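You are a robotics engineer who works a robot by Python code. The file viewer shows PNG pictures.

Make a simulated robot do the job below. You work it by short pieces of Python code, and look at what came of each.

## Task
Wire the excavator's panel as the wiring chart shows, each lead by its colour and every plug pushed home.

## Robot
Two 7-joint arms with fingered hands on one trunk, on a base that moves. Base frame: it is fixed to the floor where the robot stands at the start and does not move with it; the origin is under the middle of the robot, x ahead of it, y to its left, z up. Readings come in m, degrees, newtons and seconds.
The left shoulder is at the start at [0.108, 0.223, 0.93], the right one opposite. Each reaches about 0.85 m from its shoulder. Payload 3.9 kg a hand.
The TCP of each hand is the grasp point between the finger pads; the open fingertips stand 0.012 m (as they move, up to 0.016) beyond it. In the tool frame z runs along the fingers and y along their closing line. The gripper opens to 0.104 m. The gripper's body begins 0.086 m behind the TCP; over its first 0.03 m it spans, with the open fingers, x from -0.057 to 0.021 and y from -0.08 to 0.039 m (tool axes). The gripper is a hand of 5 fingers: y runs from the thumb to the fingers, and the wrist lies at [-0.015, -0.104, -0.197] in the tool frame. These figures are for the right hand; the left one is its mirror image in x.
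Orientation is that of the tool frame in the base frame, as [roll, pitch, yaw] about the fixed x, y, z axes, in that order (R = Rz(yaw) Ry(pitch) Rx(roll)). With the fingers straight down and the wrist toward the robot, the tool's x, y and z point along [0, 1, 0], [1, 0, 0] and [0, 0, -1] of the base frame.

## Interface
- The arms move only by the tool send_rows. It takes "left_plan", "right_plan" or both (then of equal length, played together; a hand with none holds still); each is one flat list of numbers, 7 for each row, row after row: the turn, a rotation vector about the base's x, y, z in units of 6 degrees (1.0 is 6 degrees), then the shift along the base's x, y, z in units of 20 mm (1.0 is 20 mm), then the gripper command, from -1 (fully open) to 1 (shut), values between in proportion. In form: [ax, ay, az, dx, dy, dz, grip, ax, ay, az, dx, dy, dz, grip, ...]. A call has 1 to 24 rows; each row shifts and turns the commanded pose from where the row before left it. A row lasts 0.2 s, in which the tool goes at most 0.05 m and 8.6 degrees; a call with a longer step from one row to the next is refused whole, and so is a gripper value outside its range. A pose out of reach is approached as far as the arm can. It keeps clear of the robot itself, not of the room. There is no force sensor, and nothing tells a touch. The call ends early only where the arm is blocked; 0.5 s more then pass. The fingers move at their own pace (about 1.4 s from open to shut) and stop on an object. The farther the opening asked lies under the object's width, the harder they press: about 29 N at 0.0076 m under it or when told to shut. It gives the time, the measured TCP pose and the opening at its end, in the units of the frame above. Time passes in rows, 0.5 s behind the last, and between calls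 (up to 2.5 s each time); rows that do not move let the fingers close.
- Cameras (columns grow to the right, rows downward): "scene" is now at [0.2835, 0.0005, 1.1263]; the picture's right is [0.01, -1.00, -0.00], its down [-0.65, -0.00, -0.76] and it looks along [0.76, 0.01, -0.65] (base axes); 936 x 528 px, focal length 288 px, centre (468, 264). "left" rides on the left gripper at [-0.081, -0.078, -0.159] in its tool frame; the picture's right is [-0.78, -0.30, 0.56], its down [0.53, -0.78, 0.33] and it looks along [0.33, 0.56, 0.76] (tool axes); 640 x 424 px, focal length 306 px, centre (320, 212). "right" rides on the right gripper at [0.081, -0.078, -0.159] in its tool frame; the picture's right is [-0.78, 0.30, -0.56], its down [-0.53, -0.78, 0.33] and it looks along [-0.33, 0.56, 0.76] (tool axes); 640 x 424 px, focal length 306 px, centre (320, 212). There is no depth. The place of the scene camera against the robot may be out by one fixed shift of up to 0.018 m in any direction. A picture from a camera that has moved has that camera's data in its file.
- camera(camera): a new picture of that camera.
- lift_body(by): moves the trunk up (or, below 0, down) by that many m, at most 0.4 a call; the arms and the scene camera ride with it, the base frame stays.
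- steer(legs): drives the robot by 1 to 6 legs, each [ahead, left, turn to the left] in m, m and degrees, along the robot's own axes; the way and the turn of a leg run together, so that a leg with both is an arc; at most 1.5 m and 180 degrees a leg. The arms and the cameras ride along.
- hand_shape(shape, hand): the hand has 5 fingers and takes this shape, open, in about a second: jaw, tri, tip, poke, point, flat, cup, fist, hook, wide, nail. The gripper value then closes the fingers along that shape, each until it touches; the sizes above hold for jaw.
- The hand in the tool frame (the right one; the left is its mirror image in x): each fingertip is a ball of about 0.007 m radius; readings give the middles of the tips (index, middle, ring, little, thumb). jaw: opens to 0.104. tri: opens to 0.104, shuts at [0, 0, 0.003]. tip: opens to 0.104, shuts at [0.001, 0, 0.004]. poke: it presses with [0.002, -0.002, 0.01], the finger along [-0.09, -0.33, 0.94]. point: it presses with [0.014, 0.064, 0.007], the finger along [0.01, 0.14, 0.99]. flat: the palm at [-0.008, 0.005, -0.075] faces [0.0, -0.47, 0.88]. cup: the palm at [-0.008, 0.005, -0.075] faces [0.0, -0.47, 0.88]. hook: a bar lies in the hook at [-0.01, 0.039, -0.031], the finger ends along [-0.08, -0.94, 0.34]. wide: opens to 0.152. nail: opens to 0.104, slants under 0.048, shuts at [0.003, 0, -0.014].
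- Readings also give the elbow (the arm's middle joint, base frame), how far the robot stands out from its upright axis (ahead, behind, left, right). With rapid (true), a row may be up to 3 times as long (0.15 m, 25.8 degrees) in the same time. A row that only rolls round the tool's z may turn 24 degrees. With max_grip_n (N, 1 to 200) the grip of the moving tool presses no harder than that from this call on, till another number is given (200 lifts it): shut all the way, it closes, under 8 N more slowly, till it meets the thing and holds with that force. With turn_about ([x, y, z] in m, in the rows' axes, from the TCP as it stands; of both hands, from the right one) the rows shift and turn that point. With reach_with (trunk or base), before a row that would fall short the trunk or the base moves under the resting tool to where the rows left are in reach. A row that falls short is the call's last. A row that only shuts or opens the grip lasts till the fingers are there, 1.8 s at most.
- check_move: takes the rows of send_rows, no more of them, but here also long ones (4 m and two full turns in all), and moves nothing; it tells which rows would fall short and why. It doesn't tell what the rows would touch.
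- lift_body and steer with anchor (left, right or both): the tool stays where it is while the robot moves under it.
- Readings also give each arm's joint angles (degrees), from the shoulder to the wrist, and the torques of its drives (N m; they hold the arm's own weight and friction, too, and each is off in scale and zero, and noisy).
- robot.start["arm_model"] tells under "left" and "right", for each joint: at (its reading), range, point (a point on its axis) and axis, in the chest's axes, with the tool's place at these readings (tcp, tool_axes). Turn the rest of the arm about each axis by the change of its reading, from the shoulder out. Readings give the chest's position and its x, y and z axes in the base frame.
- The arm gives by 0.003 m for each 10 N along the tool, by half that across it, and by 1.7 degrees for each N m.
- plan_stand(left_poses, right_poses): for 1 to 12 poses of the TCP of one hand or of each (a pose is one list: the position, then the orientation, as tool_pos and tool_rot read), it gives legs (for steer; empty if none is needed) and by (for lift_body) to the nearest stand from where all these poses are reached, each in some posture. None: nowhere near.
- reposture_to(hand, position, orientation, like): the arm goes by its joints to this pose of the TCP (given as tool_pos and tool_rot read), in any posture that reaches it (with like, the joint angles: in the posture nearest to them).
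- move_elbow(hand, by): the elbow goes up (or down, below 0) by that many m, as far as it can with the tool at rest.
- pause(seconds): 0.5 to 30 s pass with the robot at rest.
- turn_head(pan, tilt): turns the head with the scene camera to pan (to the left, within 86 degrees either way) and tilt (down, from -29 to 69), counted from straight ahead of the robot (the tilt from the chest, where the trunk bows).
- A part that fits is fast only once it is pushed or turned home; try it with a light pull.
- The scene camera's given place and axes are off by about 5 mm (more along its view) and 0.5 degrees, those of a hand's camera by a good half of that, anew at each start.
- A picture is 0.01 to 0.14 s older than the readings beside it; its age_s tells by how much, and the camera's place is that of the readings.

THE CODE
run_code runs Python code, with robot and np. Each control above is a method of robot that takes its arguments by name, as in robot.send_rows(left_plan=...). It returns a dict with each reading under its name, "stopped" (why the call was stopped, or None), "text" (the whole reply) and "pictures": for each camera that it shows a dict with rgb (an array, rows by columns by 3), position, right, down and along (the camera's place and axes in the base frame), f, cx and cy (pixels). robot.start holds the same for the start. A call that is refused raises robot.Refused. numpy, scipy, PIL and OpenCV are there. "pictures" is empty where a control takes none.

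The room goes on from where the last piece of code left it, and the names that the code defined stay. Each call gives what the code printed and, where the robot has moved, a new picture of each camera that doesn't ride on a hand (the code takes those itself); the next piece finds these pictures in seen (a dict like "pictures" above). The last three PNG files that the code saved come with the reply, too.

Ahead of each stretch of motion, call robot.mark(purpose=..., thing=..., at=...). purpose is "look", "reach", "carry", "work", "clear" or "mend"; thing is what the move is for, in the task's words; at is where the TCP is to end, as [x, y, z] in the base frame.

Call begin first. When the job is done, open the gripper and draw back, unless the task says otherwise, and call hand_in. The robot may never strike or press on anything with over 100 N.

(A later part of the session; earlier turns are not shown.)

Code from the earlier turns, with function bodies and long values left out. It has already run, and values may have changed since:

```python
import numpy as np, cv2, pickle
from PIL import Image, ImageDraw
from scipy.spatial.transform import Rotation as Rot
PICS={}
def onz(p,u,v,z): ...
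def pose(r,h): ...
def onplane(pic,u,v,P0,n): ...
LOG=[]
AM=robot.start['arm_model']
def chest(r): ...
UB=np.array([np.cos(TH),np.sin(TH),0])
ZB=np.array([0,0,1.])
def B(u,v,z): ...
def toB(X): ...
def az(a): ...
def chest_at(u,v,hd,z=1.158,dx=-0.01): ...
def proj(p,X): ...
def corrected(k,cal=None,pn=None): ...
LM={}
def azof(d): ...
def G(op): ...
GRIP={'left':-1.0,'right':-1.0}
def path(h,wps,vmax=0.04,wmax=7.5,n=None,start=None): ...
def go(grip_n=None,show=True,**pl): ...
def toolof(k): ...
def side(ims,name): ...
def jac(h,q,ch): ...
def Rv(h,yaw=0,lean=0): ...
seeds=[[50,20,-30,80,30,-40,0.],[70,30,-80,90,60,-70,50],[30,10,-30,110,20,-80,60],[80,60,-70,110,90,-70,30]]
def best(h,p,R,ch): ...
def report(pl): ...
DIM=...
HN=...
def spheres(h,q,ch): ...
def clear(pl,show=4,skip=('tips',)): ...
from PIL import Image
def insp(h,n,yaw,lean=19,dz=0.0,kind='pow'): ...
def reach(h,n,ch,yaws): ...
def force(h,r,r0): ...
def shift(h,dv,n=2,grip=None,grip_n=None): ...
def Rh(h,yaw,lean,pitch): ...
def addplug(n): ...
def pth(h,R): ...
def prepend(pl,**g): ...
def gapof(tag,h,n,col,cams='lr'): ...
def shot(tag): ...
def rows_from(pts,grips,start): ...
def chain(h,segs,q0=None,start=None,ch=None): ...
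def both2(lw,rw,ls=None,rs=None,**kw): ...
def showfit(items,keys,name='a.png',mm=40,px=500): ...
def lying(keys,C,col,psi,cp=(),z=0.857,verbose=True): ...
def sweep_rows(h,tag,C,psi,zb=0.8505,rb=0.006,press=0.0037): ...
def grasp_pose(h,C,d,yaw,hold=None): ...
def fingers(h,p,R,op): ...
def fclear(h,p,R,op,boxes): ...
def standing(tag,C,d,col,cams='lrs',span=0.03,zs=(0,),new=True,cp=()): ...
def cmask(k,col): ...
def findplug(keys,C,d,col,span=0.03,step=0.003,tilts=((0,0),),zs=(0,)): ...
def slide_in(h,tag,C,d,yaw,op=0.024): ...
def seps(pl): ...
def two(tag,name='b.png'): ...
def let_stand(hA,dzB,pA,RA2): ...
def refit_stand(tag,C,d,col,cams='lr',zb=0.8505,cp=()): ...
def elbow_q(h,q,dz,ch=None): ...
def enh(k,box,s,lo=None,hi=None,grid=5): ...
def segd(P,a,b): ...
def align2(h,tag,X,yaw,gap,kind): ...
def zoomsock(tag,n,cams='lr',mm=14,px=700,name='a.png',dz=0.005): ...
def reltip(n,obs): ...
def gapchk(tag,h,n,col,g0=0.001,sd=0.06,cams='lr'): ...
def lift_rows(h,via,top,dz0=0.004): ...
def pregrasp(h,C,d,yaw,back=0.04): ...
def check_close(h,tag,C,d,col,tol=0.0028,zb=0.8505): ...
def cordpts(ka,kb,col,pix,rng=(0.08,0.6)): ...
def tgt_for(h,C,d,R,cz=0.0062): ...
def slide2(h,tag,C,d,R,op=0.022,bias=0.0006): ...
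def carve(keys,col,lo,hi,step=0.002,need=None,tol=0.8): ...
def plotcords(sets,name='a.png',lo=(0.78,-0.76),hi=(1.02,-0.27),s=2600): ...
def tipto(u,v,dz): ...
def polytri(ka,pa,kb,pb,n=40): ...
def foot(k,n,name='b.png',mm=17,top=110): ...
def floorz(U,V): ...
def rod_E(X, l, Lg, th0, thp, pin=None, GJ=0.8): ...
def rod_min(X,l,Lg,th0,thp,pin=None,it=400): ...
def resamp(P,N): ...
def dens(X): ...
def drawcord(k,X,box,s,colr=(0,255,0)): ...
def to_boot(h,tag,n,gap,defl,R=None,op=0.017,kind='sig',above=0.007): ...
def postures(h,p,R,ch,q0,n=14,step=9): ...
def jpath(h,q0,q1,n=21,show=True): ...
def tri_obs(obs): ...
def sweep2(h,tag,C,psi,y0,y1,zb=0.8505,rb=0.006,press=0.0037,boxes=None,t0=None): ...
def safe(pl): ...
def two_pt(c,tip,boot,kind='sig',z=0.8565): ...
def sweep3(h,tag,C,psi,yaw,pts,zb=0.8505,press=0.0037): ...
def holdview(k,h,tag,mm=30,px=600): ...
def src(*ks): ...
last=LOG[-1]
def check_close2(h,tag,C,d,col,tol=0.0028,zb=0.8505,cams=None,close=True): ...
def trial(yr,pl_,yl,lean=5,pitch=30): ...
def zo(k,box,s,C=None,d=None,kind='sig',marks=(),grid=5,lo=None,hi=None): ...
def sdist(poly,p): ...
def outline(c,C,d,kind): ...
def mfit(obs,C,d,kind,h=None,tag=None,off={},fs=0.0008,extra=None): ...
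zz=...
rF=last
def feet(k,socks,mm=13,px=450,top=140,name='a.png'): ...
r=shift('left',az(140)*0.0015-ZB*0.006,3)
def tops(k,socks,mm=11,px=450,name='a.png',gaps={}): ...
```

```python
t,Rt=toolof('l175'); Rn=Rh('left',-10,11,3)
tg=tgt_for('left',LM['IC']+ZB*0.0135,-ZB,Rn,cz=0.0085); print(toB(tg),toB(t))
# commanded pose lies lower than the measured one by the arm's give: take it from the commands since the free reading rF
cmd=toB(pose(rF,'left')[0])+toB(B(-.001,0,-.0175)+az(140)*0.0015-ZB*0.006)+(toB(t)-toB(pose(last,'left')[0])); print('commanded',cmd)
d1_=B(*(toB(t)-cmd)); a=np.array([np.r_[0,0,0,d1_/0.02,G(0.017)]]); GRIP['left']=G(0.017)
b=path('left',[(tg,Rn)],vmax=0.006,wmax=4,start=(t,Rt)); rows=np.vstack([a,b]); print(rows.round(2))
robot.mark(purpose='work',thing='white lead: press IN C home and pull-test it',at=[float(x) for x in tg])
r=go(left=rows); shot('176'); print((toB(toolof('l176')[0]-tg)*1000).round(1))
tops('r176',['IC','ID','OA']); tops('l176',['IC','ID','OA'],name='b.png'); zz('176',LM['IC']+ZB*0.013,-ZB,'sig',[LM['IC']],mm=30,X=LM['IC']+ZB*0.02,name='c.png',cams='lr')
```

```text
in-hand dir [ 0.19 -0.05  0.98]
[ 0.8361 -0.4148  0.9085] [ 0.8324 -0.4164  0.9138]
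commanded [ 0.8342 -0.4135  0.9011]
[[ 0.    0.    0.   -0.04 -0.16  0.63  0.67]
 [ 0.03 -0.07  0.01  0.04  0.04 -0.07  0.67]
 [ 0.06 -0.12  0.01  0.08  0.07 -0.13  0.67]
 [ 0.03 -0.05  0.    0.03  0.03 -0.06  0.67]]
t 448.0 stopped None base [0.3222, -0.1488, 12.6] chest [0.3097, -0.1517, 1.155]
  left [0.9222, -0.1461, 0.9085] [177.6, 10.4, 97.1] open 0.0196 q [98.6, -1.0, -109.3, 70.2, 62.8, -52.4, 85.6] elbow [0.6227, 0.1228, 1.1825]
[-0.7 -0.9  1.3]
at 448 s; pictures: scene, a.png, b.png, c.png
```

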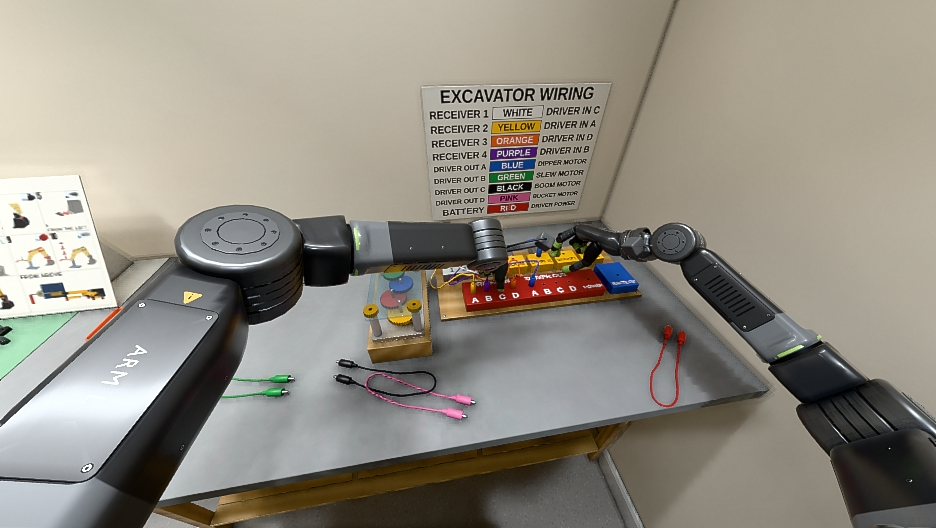

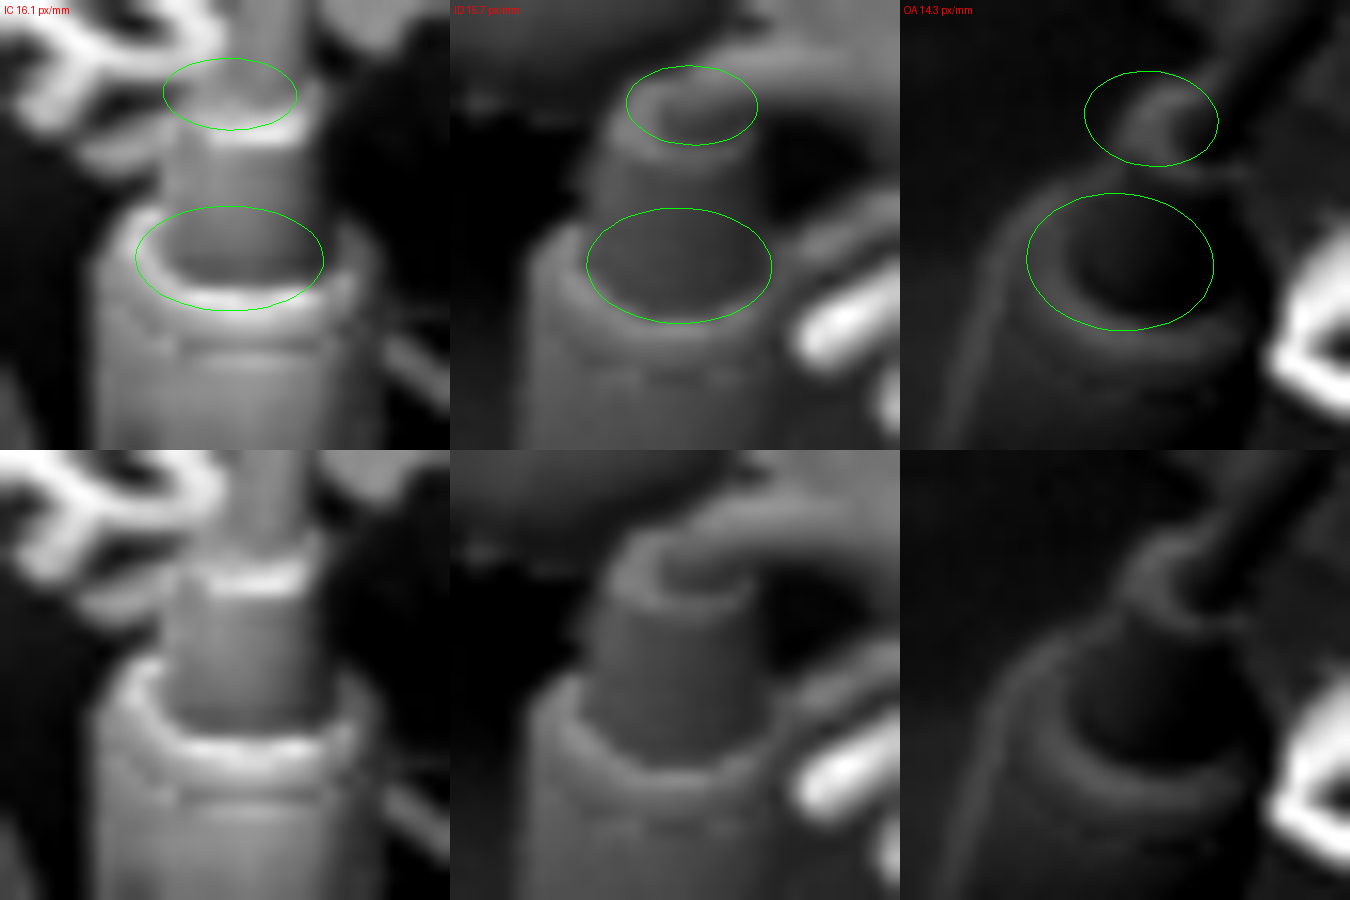

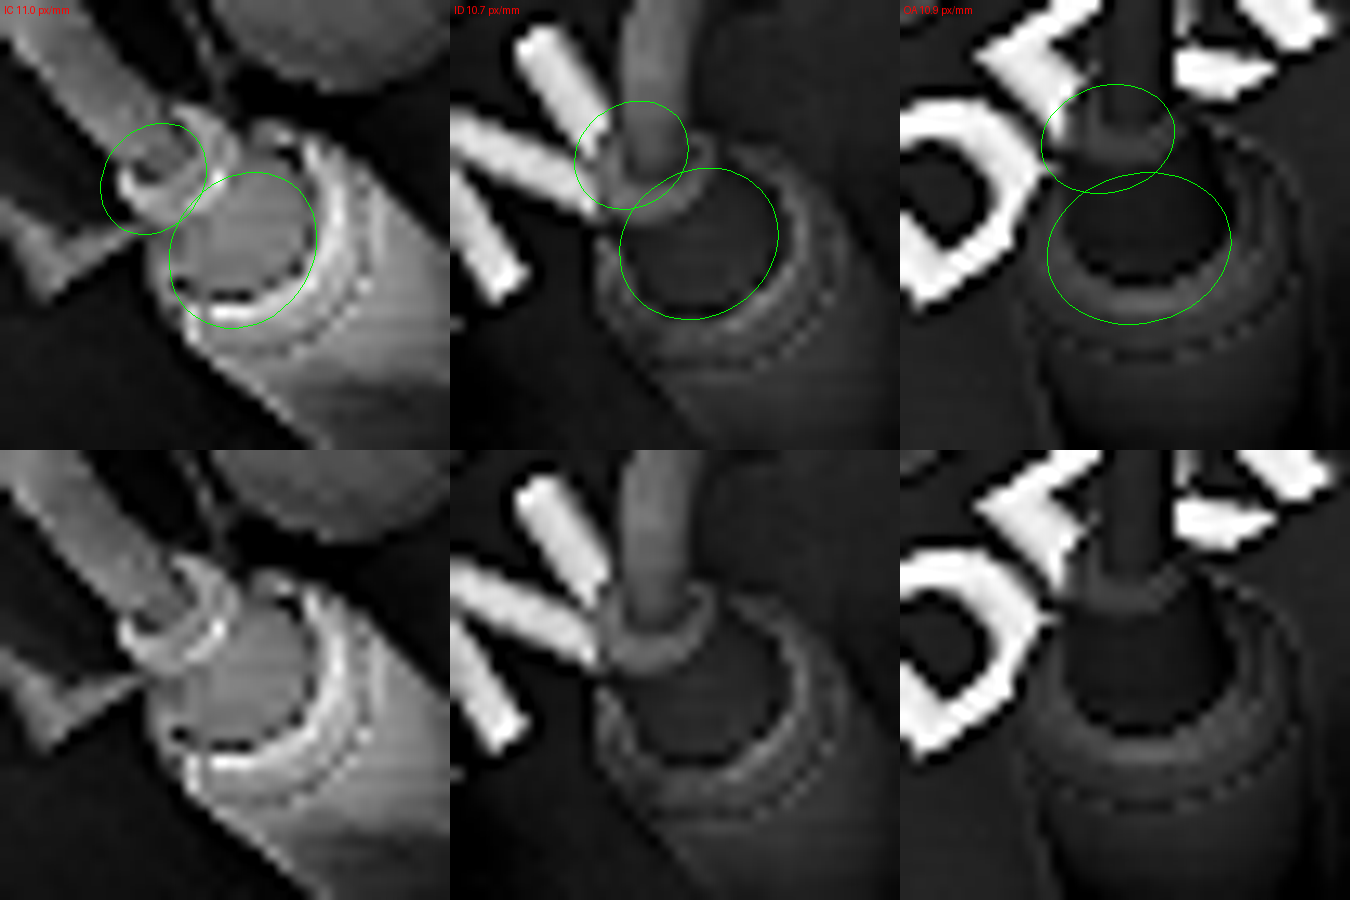

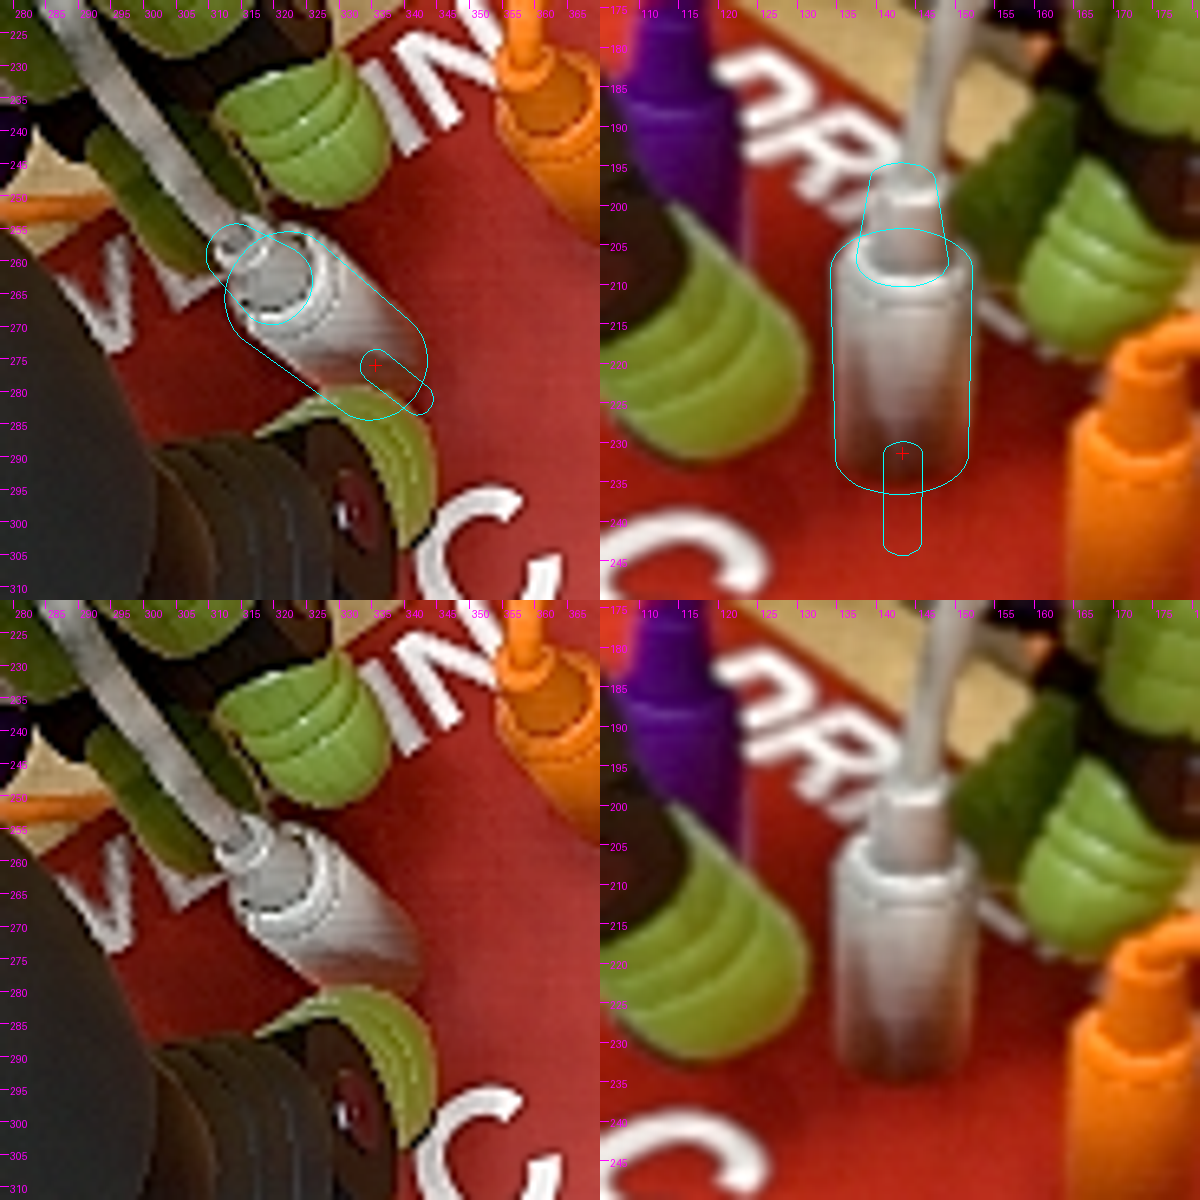

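```python
r=go(grip_n=12,left=np.array([np.r_[0,0,0,B(0.0012,0.0008,-0.001)/0.02,G(0.017)],[0,0,0,0,0,0,1.0]])); print(np.array(r['left_fingertips'])[[0,1,4]].tolist()); rF=last
r=shift('left',B(0,0,-.012),4)
r=shift('left',B(0,0,.012+.0035),4); print('vs free',force('left',r,rF)[0],(toB(pose(r,'left')[0]-pose(rF,'left')[0])*1000).round(1))
shot('177'); feet('r177',['IB','IC','ID'],px=400); zz('177',LM['IC']+ZB*0.013,-ZB,'sig',[LM['IC']],mm=30,X=LM['IC']+ZB*0.02,name='c.png',cams='lr')
```

```text
t 449.4 stopped None base [0.322, -0.1488, 12.6] chest [0.3096, -0.1514, 1.155]
  left [0.9227, -0.1457, 0.908] [177.7, 10.5, 97.1] open 0.0017 q [98.4, -0.9, -109.3, 70.1, 62.8, -52.2, 85.4] elbow [0.6216, 0.1248, 1.1786]
[[-0.0083, 0.0094, 0.005], [0.0096, 0.0058, 0.0042], [-0.0004, -0.0113, 0.0021]]
t 450.8 stopped None base [0.322, -0.1488, 12.6] chest [0.3079, -0.1535, 1.1544]
 moved mm [-0.9  0.8 -2.9] asked [  0.   0. -12.] F (array([-0.2,  1.7, 12.1]), array([-6.76, -1.01, -3.56,  1.55,  1.01, -0.16, -0.03])) open 0.0003 [[-0.0101, 0.0069, 0.0044], [0.008, 0.0049, 0.0033], [0.0005, -0.0104, 0.0031]]
t 452.2 stopped None base [0.3221, -0.1488, 12.6] chest [0.3114, -0.152, 1.1554]
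 moved mm [-0.5  0.1  2.1] asked [ 0.   0.  15.5] F (array([  1.2,  -0.6, -21.1]), array([11.44,  0.47,  7.05, -1.84, -1.43,  1.05,  0.28])) open 0.0002 [[-0.0103, 0.008, 0.0052], [0.0074, 0.0059, 0.0043], [0.0013, -0.009, 0.0033]]
vs free [ 1.1  1.  -9. ] [-1.4  1.  -0.8]
at 452 s; pictures: scene, a.png, c.png
```

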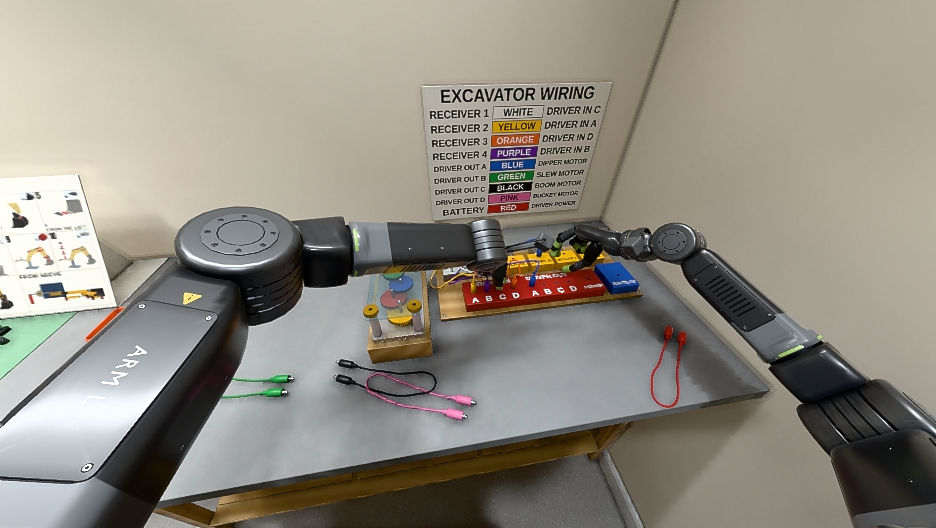

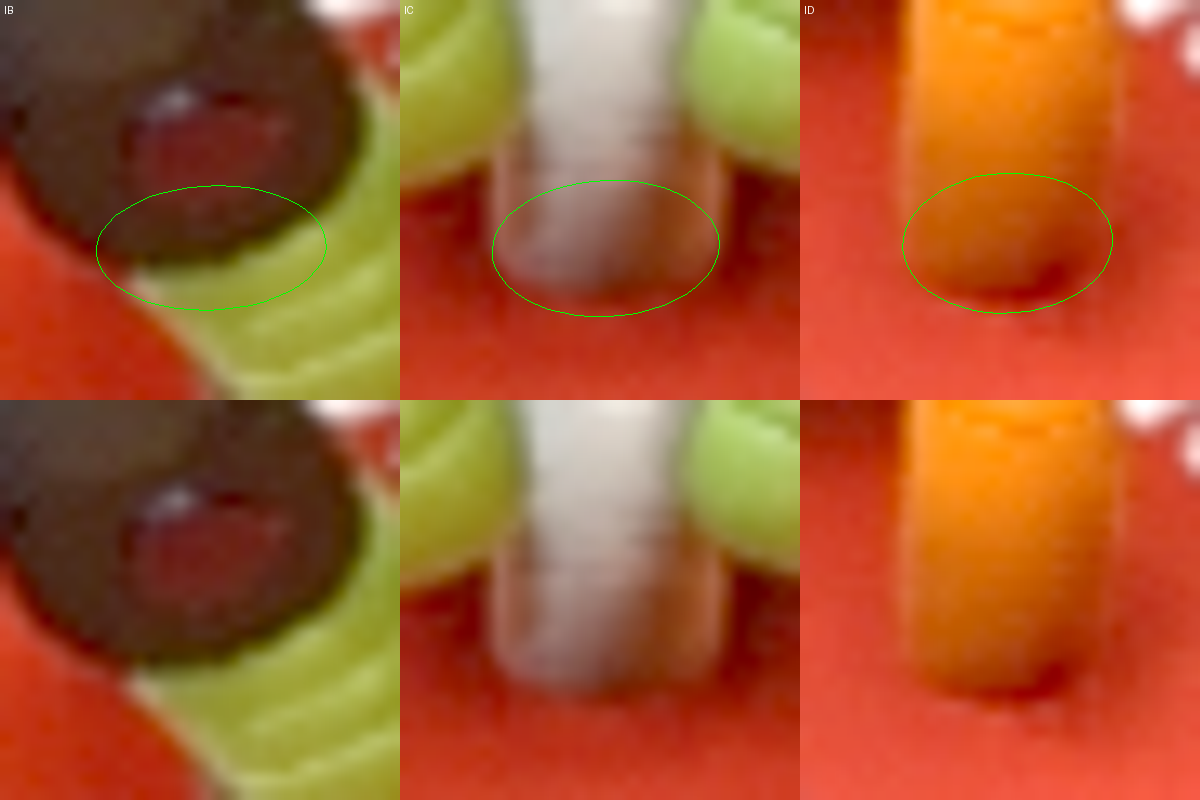

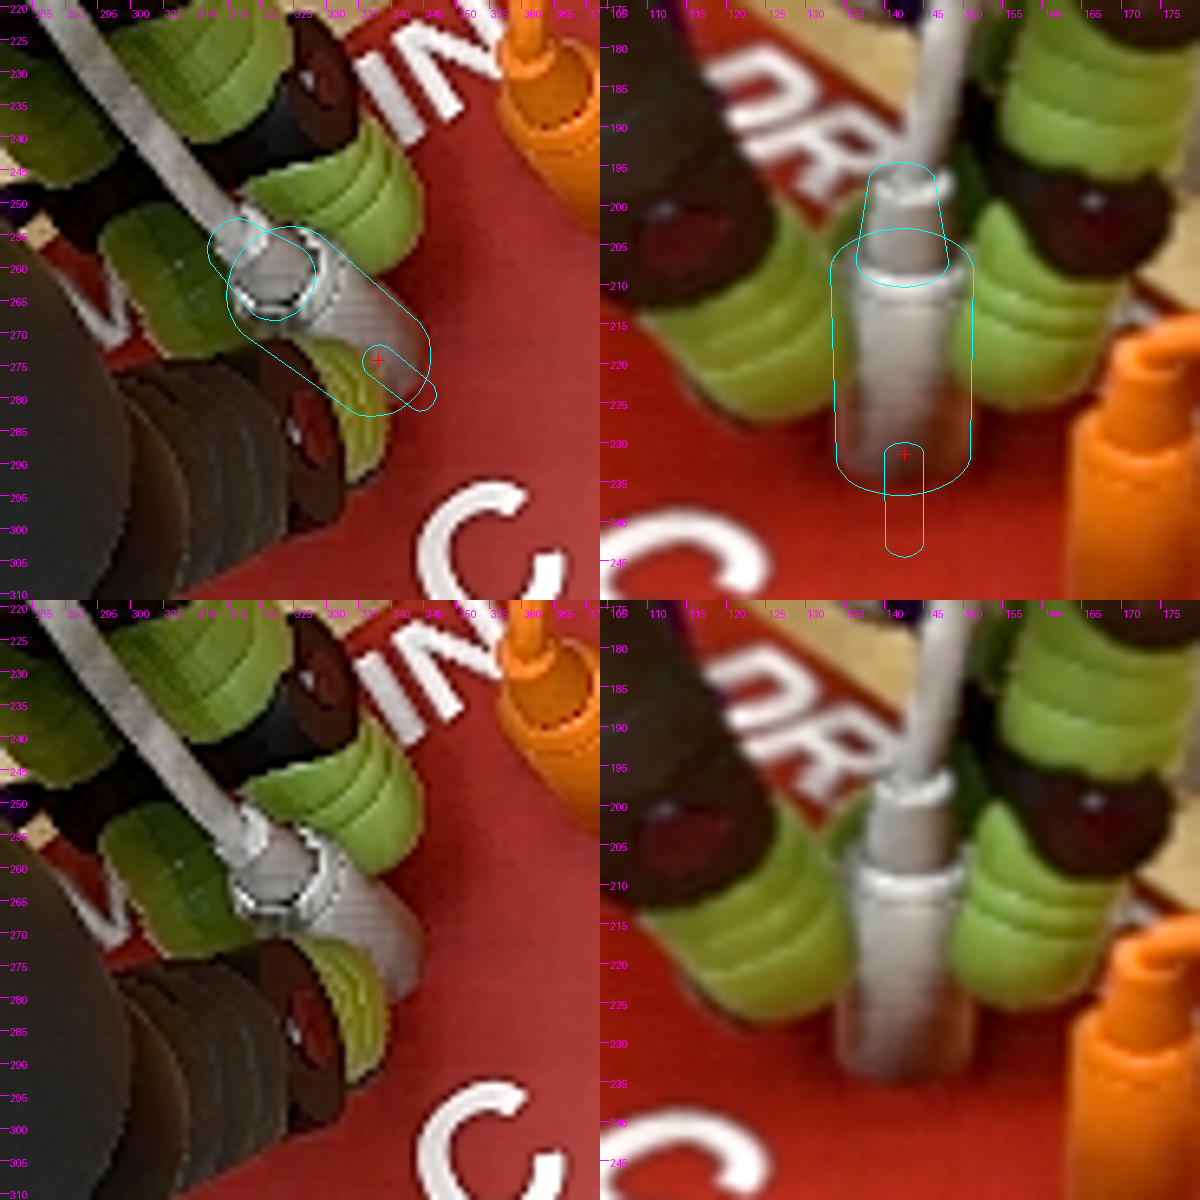

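```python
addplug('IC')
cs=corrected('s177'); side([enh('s177',(325,345,485,430),10,grid=10)],'a.png')
for n in ['OB','OC','OD','PW','BT','Boom','Bucket','Slew']:
    print(n,'L',reach('left',n,chest(last),[-50,-35,-20,-5]),'R',reach('right',n,chest(last),[-20,-5,10,25]))
```

```text
OB L [(-35, 26), (-20, 39), (-5, 41)] R [(-20, 95), (-5, 89), (10, 81), (25, 70)]
OC L [] R [(-20, 93), (-5, 86), (10, 77), (25, 66)]
OD L [] R [(-20, 90), (-5, 83), (10, 73), (25, 61)]
PW L [] R [(-20, 85), (-5, 76), (10, 65), (25, 51)]
BT L [] R [(-20, 72), (-5, 61), (10, 45), (25, 9)]
Boom L [] R [(-20, 64), (-5, 57), (10, 44), (25, 13)]
Bucket L [] R [(-20, 51), (-5, 37)]
Slew L [] R [(-20, 35)]
at 452 s; pictures: a.png
```

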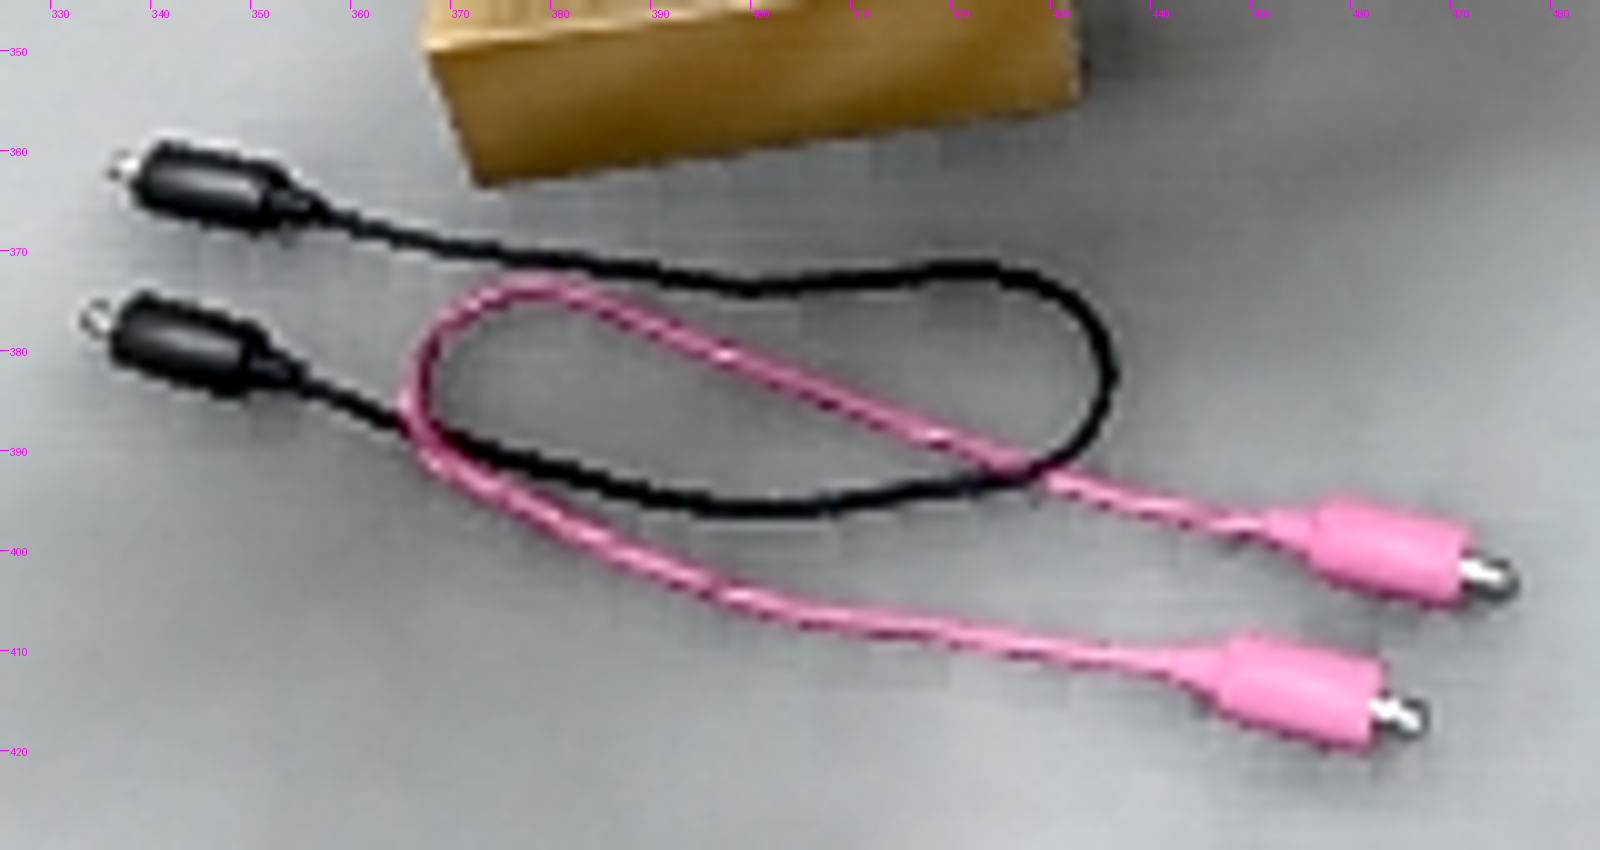

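```python
prev=None
for L in LOG:
    b=L['robot x, y, heading']
    if prev is None or np.abs(np.array(b)-prev).max()>0.01: print(L['t'],toB([b[0],b[1],0])[:2].round(3),round(b[2]-17.4,1),L['stopped'],L['stands out'],L['chest position'],L['trunk travel left (down, up)'])
    prev=np.array(b)
print(robot.start['text'][:1500])
print(HN); print(spheres('left',last['left_joint angles'],chest(last))[1]); print(AM['left']['range'],AM['right']['range'])
for L in LOG:
    if 100<L['t']<135: print(L['t'],toB(L['left_tool_pos']).round(3),round(azof(pose(L,'left')[1][:,1])),'|',toB(L['right_tool_pos']).round(3),round(azof(pose(L,'right')[1][:,1])),np.round(L['right_joint angles']),toB(L['right_elbow']).round(2))
```

```text
6.7 [-0.003 -0.   ] -17.5 None [0.647, 0.382, 0.475, 0.545] [-0.0129, -0.001, 1.1584] [-0.275, 0.116]
15.9 [ 0.263 -0.238] -4.8 None [0.52, 0.382, 0.61, 0.545] [0.3083, -0.1495, 1.1589] [-0.273, 0.118]
t: 0.0
left_tool_pos: [0.5791, 0.1718, 1.1264]
left_tool_rot: [-179.9, -0.1, 90.0]
left_opening: 0.1039
left_shape: jaw
left_fingertips: [[-0.0059, 0.0589, 0.0043], [0.0111, 0.0591, 0.0039], [0.0286, 0.0605, -0.0002], [0.0428, 0.0573, -0.0187], [0.0, -0.059, 0.0024]]
left_joint angles: [139.8, 25.2, -56.8, 70.5, 72.1, -115.4, 39.3]
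left_joint torques: [13.65, -0.5, 3.29, -0.74, -0.48, 0.67, 0.0]
left_elbow: [0.3679, 0.3451, 1.0876]
right_tool_pos: [0.4531, -0.221, 1.1698]
right_tool_rot: [-179.9, 0.0, 90.0]
right_opening: 0.1038
right_shape: jaw
right_fingertips: [[0.0062, 0.0587, 0.0032], [-0.011, 0.0587, 0.004], [-0.0281, 0.059, 0.0004], [-0.0426, 0.0571, -0.0192], [0.0004, -0.0587, 0.0013]]
right_joint angles: [162.6, 40.0, -75.5, 82.8, 99.6, -115.3, 46.5]
right_joint torques: [9.2, -3.98, 4.0, -2.74, -0.53, 0.55, 0.0]
right_elbow: [0.2634, -0.418, 1.1395]
trunk travel left (down, up): [-0.075, 0.316]
robot x, y, heading: [-0.003, -0.0012, -0.1]
stands out: [0.656, 0.452, 0.427, 0.494]
chest position: [0.0718, -0.0003, 0.9429]
chest axes: [[0.9374, 0.0001, -0.3482], [0.0, 1.0, 0.0004], [0.3482, -0.0003, 0.9374]]
head pan, tilt: [0.5, 19.9]
['tips', 'fing', 'thumb', 'little', 'mcp', 'mcp2', 'thenar', 'palm', 'cuff', 'flange', 'wrist', 'cam', 'bracket', 'fa1', 'fa2', 'fa3', 'elbow', 'ua']
[0.018 0.022 0.018 0.025 0.026 0.028 0.025 0.038 0.035 0.04  0.06  0.031 0.016 0.048 0.048 0.05  0.065 0.06 ]
[[-66.0, 170.0], [-23.0, 147.0], [-147.0, 147.0], [2.0, 144.0], [-164.0, 164.0], [-115.0, 115.0], [-172.0, 172.0]] [[-66.0, 170.0], [-23.0, 147.0], [-147.0, 147.0], [2.0, 144.0], [-164.0, 164.0], [-115.0, 115.0], [-172.0, 172.0]]
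100.3 [ 0.694 -0.389  0.88 ] 5 | [ 0.744 -0.516  1.195] 31 [  92.   43.  -40.   90.   83. -102.    7.] [ 0.5  -0.7   1.17]
104.7 [ 0.689 -0.359  1.099] 5 | [ 0.745 -0.5    0.896] 31 [ 52.  53. -48. 106.  66. -66.   6.] [ 0.41 -0.73  1.03]
106.9 [ 0.689 -0.359  1.099] 5 | [ 0.745 -0.5    0.896] 31 [ 52.  53. -48. 106.  66. -66.   6.] [ 0.41 -0.73  1.03]
108.4 [ 0.689 -0.36   1.134] 5 | [ 0.745 -0.514  0.903] 20 [ 51.  55. -44. 105.  68. -66.  16.] [ 0.4  -0.74  1.03]
110.2 [ 0.689 -0.36   1.134] 5 | [ 0.732 -0.473  0.877] 10 [ 53.  46. -52. 112.  47. -81.  37.] [ 0.44 -0.7   1.02]
111.7 [ 0.689 -0.36   1.134] 5 | [ 0.732 -0.474  0.877] 10 [ 54.  46. -52. 112.  47. -81.  37.] [ 0.44 -0.7   1.02]
115.3 [ 0.819 -0.376  0.927] -10 | [ 0.942 -0.556  0.919] -5 [ 69.  28. -42.  52.  60. -63.  14.] [ 0.53 -0.63  1.05]
116.5 [ 0.819 -0.376  0.927] -10 | [ 0.942 -0.557  0.918] -4 [ 66.  31. -45.  63.  49. -59.  21.] [ 0.52 -0.64  1.04]
117.5 [ 0.818 -0.376  0.927] -10 | [ 0.942 -0.558  0.913] -4 [ 66.  32. -46.  62.  50. -58.  21.] [ 0.51 -0.64  1.04]
118.6 [ 0.82  -0.375  0.928] -10 | [ 0.942 -0.557  0.909] -4 [ 66.  32. -46.  62.  50. -57.  21.] [ 0.52 -0.64  1.04]
119.5 [ 0.819 -0.376  0.928] -10 | [ 0.943 -0.558  0.904] -4 [ 65.  31. -46.  61.  50. -56.  21.] [ 0.51 -0.64  1.03]
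120.3 [ 0.817 -0.375  0.929] -10 | [ 0.939 -0.558  0.897] -5 [ 64.  32. -46.  62.  50. -55.  21.] [ 0.51 -0.64  1.03]
121.2 [ 0.82  -0.375  0.927] -10 | [ 0.939 -0.556  0.898] -4 [ 65.  31. -46.  62.  50. -57.  21.] [ 0.51 -0.64  1.03]
121.9 [ 0.82  -0.375  0.927] -10 | [ 0.937 -0.556  0.898] -4 [ 65.  32. -46.  63.  49. -57.  22.] [ 0.51 -0.64  1.03]
125.7 [ 0.835 -0.492  0.922] -10 | [ 0.832 -0.625  0.927] 16 [ 27.  52. -18.  86. 103. -29. -41.] [ 0.35 -0.73  0.98]
127.0 [ 0.834 -0.491  0.913] -10 | [ 0.832 -0.625  0.927] 16 [ 27.  52. -18.  86. 103. -29. -41.] [ 0.35 -0.73  0.98]
128.1 [ 0.83  -0.494  0.908] -10 | [ 0.829 -0.625  0.928] 16 [ 27.  52. -18.  86. 103. -29. -41.] [ 0.35 -0.72  0.98]
128.9 [ 0.829 -0.494  0.904] -10 | [ 0.831 -0.626  0.929] 16 [ 27.  52. -18.  86. 103. -29. -41.] [ 0.35 -0.72  0.98]
132.4 [ 0.835 -0.494  0.928] -10 | [ 0.831 -0.625  0.927] 16 [ 27.  52. -18.  86. 103. -29. -41.] [ 0.35 -0.72  0.98]
134.4 [ 0.837 -0.491  0.922] -10 | [ 0.831 -0.625  0.928] 16 [ 27.  52. -17.  86. 103. -29. -41.] [ 0.35 -0.72  0.98]
at 452 s; pictures: none, as the robot has not moved
```

```python
ks=[k for k in PICS if k[0]=='s']; print(ks[:14])
for k in ks[:8]: print(k,np.round(toB(PICS[k]['position']),3),np.round(toB(PICS[k]['along']),2))
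o=Image.new('RGB',(1872,1056))
for i,k in enumerate(ks[:3]+['s177']): o.paste(Image.fromarray(PICS[k]['rgb']),(936*(i%2),528*(i//2)))
o.save('a.png'); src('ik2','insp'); print(seeds)
```

```text
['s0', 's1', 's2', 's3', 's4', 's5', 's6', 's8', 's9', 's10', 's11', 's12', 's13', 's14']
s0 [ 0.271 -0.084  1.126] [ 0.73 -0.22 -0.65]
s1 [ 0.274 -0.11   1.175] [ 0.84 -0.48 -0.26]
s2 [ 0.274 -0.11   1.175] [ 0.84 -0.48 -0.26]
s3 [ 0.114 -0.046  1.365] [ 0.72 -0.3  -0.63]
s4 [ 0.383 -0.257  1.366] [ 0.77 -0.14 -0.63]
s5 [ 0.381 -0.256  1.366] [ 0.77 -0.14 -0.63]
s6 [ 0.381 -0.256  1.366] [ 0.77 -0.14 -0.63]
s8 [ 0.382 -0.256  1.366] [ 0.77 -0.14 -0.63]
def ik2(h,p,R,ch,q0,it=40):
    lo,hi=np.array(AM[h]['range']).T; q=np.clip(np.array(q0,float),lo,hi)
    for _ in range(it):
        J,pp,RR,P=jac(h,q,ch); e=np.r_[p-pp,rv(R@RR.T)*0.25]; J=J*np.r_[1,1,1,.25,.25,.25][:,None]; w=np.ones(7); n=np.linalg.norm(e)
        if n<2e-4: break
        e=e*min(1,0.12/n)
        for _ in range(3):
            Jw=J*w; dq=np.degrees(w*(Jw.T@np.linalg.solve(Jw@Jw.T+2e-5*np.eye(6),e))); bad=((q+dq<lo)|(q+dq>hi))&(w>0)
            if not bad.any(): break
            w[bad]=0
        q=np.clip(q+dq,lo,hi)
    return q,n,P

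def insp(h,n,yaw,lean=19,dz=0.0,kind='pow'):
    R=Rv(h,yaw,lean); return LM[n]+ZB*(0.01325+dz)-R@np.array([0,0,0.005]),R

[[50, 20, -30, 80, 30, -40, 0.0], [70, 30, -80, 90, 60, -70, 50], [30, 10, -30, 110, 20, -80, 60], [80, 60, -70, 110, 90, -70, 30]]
at 452 s; pictures: a.png
```

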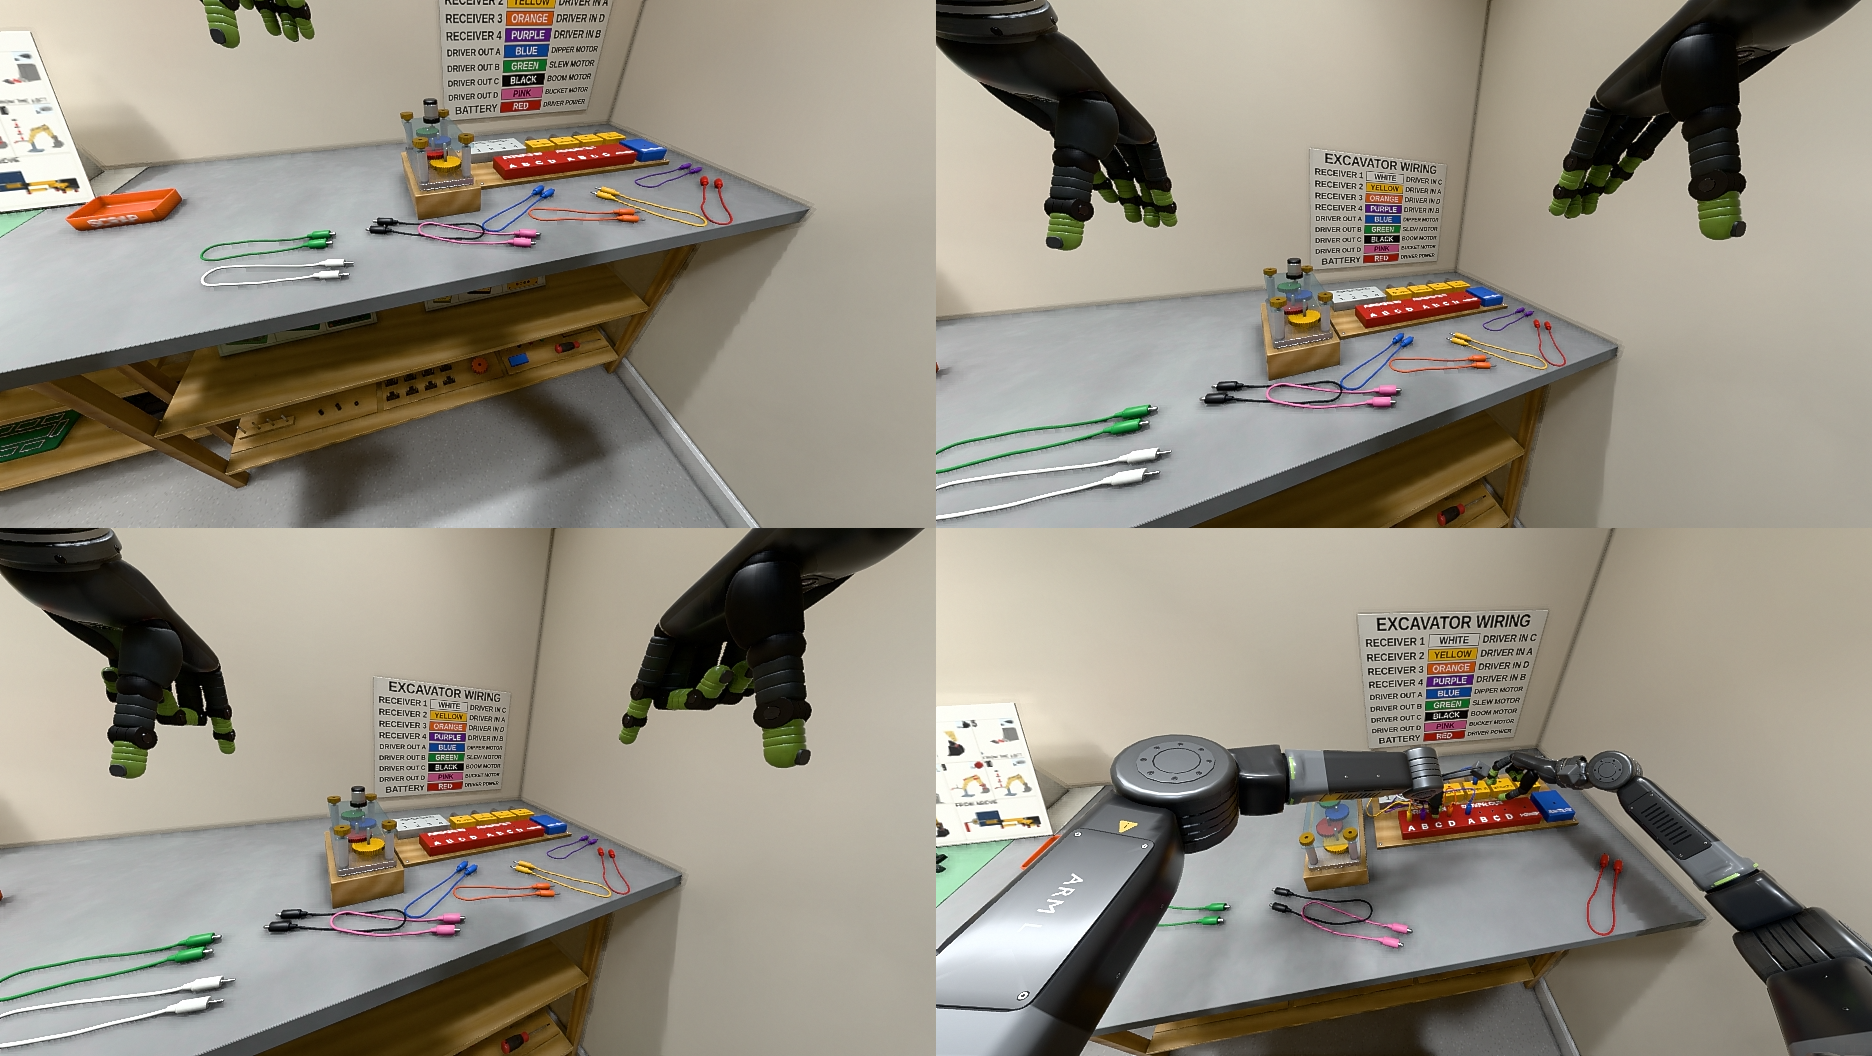

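```python
c0=corrected('s0')
for n,p in dict(legR=(612,372),legL=(238,487)).items(): print(n,toB(onz(c0,*p,0.0)).round(3))
for U in (0.75,0.8,0.85): print(U,[toB(onplane(c0,*p,B(U,0,0),UB)).round(2) for p in ((650,311),(155,437),(618,360),(228,474))])
tri_obs([('s0',650,311),('s1',1526-936,452)])
SH=lambda h,ch: toB(jac(h,np.array(last[h+'_joint angles']),ch)[3][1])
print(SH('left',chest(last)),SH('right',chest(last)))
def r4(h,n,ch,yaw,lean=13):
    p,R=insp(h,n,yaw,lean); q,e,E=best(h,p,R,ch); return int(q[3]) if e<0.002 else -1
for st in [(.263,-.238,-4.8),(.32,-.238,-4.8),(.32,-.26,-10),(.32,-.28,-15),(.34,-.27,-15),(.30,-.29,-20),(.34,-.29,-22)]:
    ch=chest_at(*st)
    print(st,'shR',SH('right',ch).round(2),'L',{n:[r4('left',n,ch,y) for y in(-30,-12)] for n in('OC','OD','PW')},'R',{n:[r4('right',n,ch,y) for y in(-15,0)] for n in('Boom','Bucket','Slew','BT')})
```

```text
legR [ 0.67  -0.837  0.   ]
legL [0.697 0.554 0.   ]
0.75 [array([ 0.75, -0.98,  0.25]), array([0.75, 0.6 , 0.32]), array([ 0.75, -0.97, -0.1 ]), array([ 0.75,  0.6 , -0.01])]
0.8 [array([ 0.8 , -1.07,  0.16]), array([0.8 , 0.67, 0.24]), array([ 0.8 , -1.06, -0.23]), array([ 0.8 ,  0.67, -0.12])]
0.85 [array([ 0.85, -1.16,  0.07]), array([0.85, 0.74, 0.16]), array([ 0.85, -1.15, -0.35]), array([ 0.85,  0.74, -0.24])]
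[ 0.7017 -0.8894  0.3395] [('s0', [-0.46, -0.38]), ('s1', [0.52, 0.42])]
[ 0.3075 -0.0187  1.1534] [ 0.2696 -0.4632  1.1529]
(0.263, -0.238, -4.8) shR [ 0.27 -0.46  1.16] L {'OC': [-1, -1], 'OD': [-1, -1], 'PW': [-1, -1]} R {'Boom': [62, 56], 'Bucket': [50, 37], 'Slew': [33, -1], 'BT': [71, 61]}
(0.32, -0.238, -4.8) shR [ 0.33 -0.46  1.16] L {'OC': [44, -1], 'OD': [-1, -1], 'PW': [-1, -1]} R {'Boom': [81, 76], 'Bucket': [71, 63], 'Slew': [60, 49], 'BT': [86, 77]}
(0.32, -0.26, -10) shR [ 0.31 -0.48  1.16] L {'OC': [60, 60], 'OD': [49, 49], 'PW': [-1, -1]} R {'Boom': [75, 71], 'Bucket': [67, 59], 'Slew': [57, 45], 'BT': [84, 76]}
(0.32, -0.28, -15) shR [ 0.29 -0.5   1.16] L {'OC': [71, 72], 'OD': [63, 63], 'PW': [45, 44]} R {'Boom': [69, 64], 'Bucket': [62, 54], 'Slew': [52, 40], 'BT': [82, 74]}
(0.34, -0.27, -15) shR [ 0.31 -0.49  1.16] L {'OC': [73, 74], 'OD': [65, 65], 'PW': [47, 46]} R {'Boom': [76, 71], 'Bucket': [68, 60], 'Slew': [59, 48], 'BT': [86, 78]}
(0.3, -0.29, -20) shR [ 0.25 -0.51  1.16] L {'OC': [75, 76], 'OD': [67, 68], 'PW': [52, 51]} R {'Boom': [53, 47], 'Bucket': [45, 33], 'Slew': [32, -1], 'BT': [73, 64]}
(0.34, -0.29, -22) shR [ 0.28 -0.51  1.16] L {'OC': [86, 86], 'OD': [79, 78], 'PW': [65, 64]} R {'Boom': [67, 62], 'Bucket': [60, 51], 'Slew': [50, 37], 'BT': [81, 73]}
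at 452 s; pictures: none, as the robot has not moved
```

```python
def P6(p,R): return [float(x) for x in np.r_[p,Rot.from_matrix(R).as_euler('xyz',degrees=True)]]
def stand_of(legs):
    x,y,h=last['robot x, y, heading']
    for a,l,t in legs:
        m=np.radians(h+t/2); k=np.sinc(np.radians(t)/2/np.pi); x+=k*(a*np.cos(m)-l*np.sin(m)); y+=k*(a*np.sin(m)+l*np.cos(m)); h+=t
    return toB([x,y,0])[:2].round(3),round(h-17.4,1)
for Ls,Rs_ in [(['OD'],['Slew']),(['PW'],['Slew']),(['BT'],['Slew']),(['Bucket'],['Slew']),(['Slew'],['Slew'])]:
    o=robot.plan_stand(left_poses=[P6(*insp('left',n,-15,13)) for n in Ls],right_poses=[P6(*insp('right',n,0,13)) for n in Rs_]); print(Ls,Rs_,o['text'][:200], stand_of(o['legs']) if o.get('legs') else None)
o=robot.plan_stand(right_poses=[P6(B(1.08,-.45,.95),Rv('right',0,0))],left_poses=[P6(B(1.08,0,.95),Rv('left',0,0))]); print(o['text'][:200], stand_of(o['legs']) if o.get('legs') else None)
```

```text
['OD'] ['Slew'] legs: [[0.075, -0.15, 0.0]]
by: -0.1 (array([ 0.325, -0.394]), -4.8)
['PW'] ['Slew'] legs: [[0.075, -0.15, 0.0]]
by: -0.2 (array([ 0.325, -0.394]), -4.8)
['BT'] ['Slew'] legs: [[0.15, -0.3, 0.0]]
by: 0.0 (array([ 0.387, -0.55 ]), -4.8)
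['Bucket'] ['Slew'] legs: [[0.15, -0.3, 0.0]]
by: 0.0 (array([ 0.387, -0.55 ]), -4.8)
['Slew'] ['Slew'] legs: [[0.15, -0.3, 0.0]]
by: 0.0 (array([ 0.387, -0.55 ]), -4.8)
legs: [[0.075, 0.075, 0.0]]
by: -0.2 (array([ 0.344, -0.17 ]), -4.8)
at 452 s; pictures: scene
```

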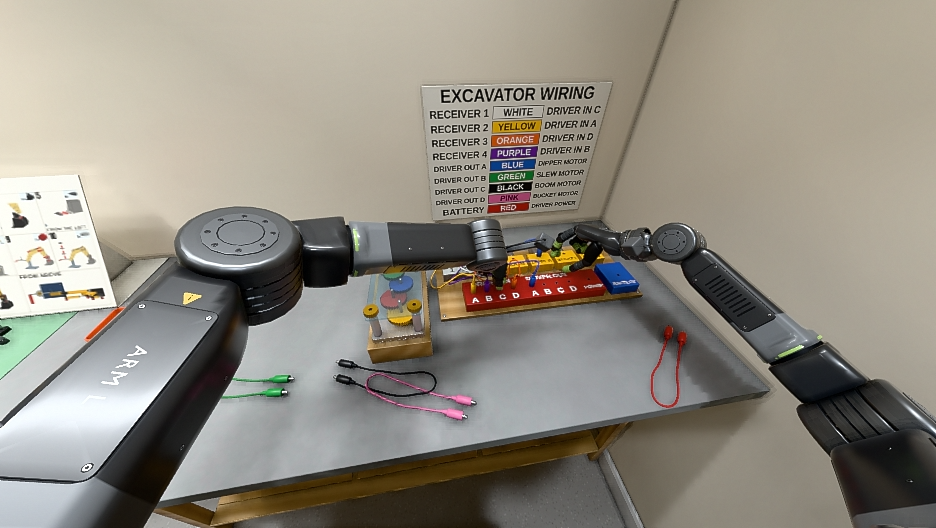

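```python
print(last['head pan, tilt'])
p0,R0=pose(last,'left'); g0=GRIP['left']; GRIP['left']=G(0.024)
lw=[(p0+B(-.003,0,.05),R0,None,0.012),(B(.80,-.405,1.01),Rh('left',-12,10,8),None,0.025),(B(.72,-.33,1.045),Rh('left',-15,5,5),G(0.022),0.035)]
pl={'left':path('left',lw)}; pl=prepend(pl); pl['left'][0,5]=-0.003/0.02; report(pl); clear(pl); ok=safe(pl); GRIP['left']=g0
if ok:
    robot.mark(purpose='clear',thing='white lead',at=[float(x) for x in B(.72,-.33,1.045)])
    r=go(**pl); shot('178'); two('178')
```

```text
[-5.1, 36.0]
left 12 q [ 118.   17. -103.  109.   68.  -69.   92.] elbow end [0.6  0.03 1.29] minV -0.07 minZ 1.174 wrist [ 0.61 -0.27  1.23] err 0.0 margin 22.0
[(-0.018, 'l:pIC', 0, 'tips'), (-0.002, 'l:pIB', 0, 'little'), (0.0, 'l:pIA', 0, 'little'), (0.011, 'l:pID', 3, 'tips')]
safe
t 455.0 stopped None base [0.322, -0.1488, 12.6] chest [0.3074, -0.1529, 1.1574]
  left [0.7874, -0.0997, 1.0464] [174.7, 5.2, 92.1] open 0.0208 q [118.5, 16.5, -102.8, 108.7, 68.4, -68.2, 92.1] elbow [0.567, 0.212, 1.2911]
at 455 s; pictures: scene, b.png
```

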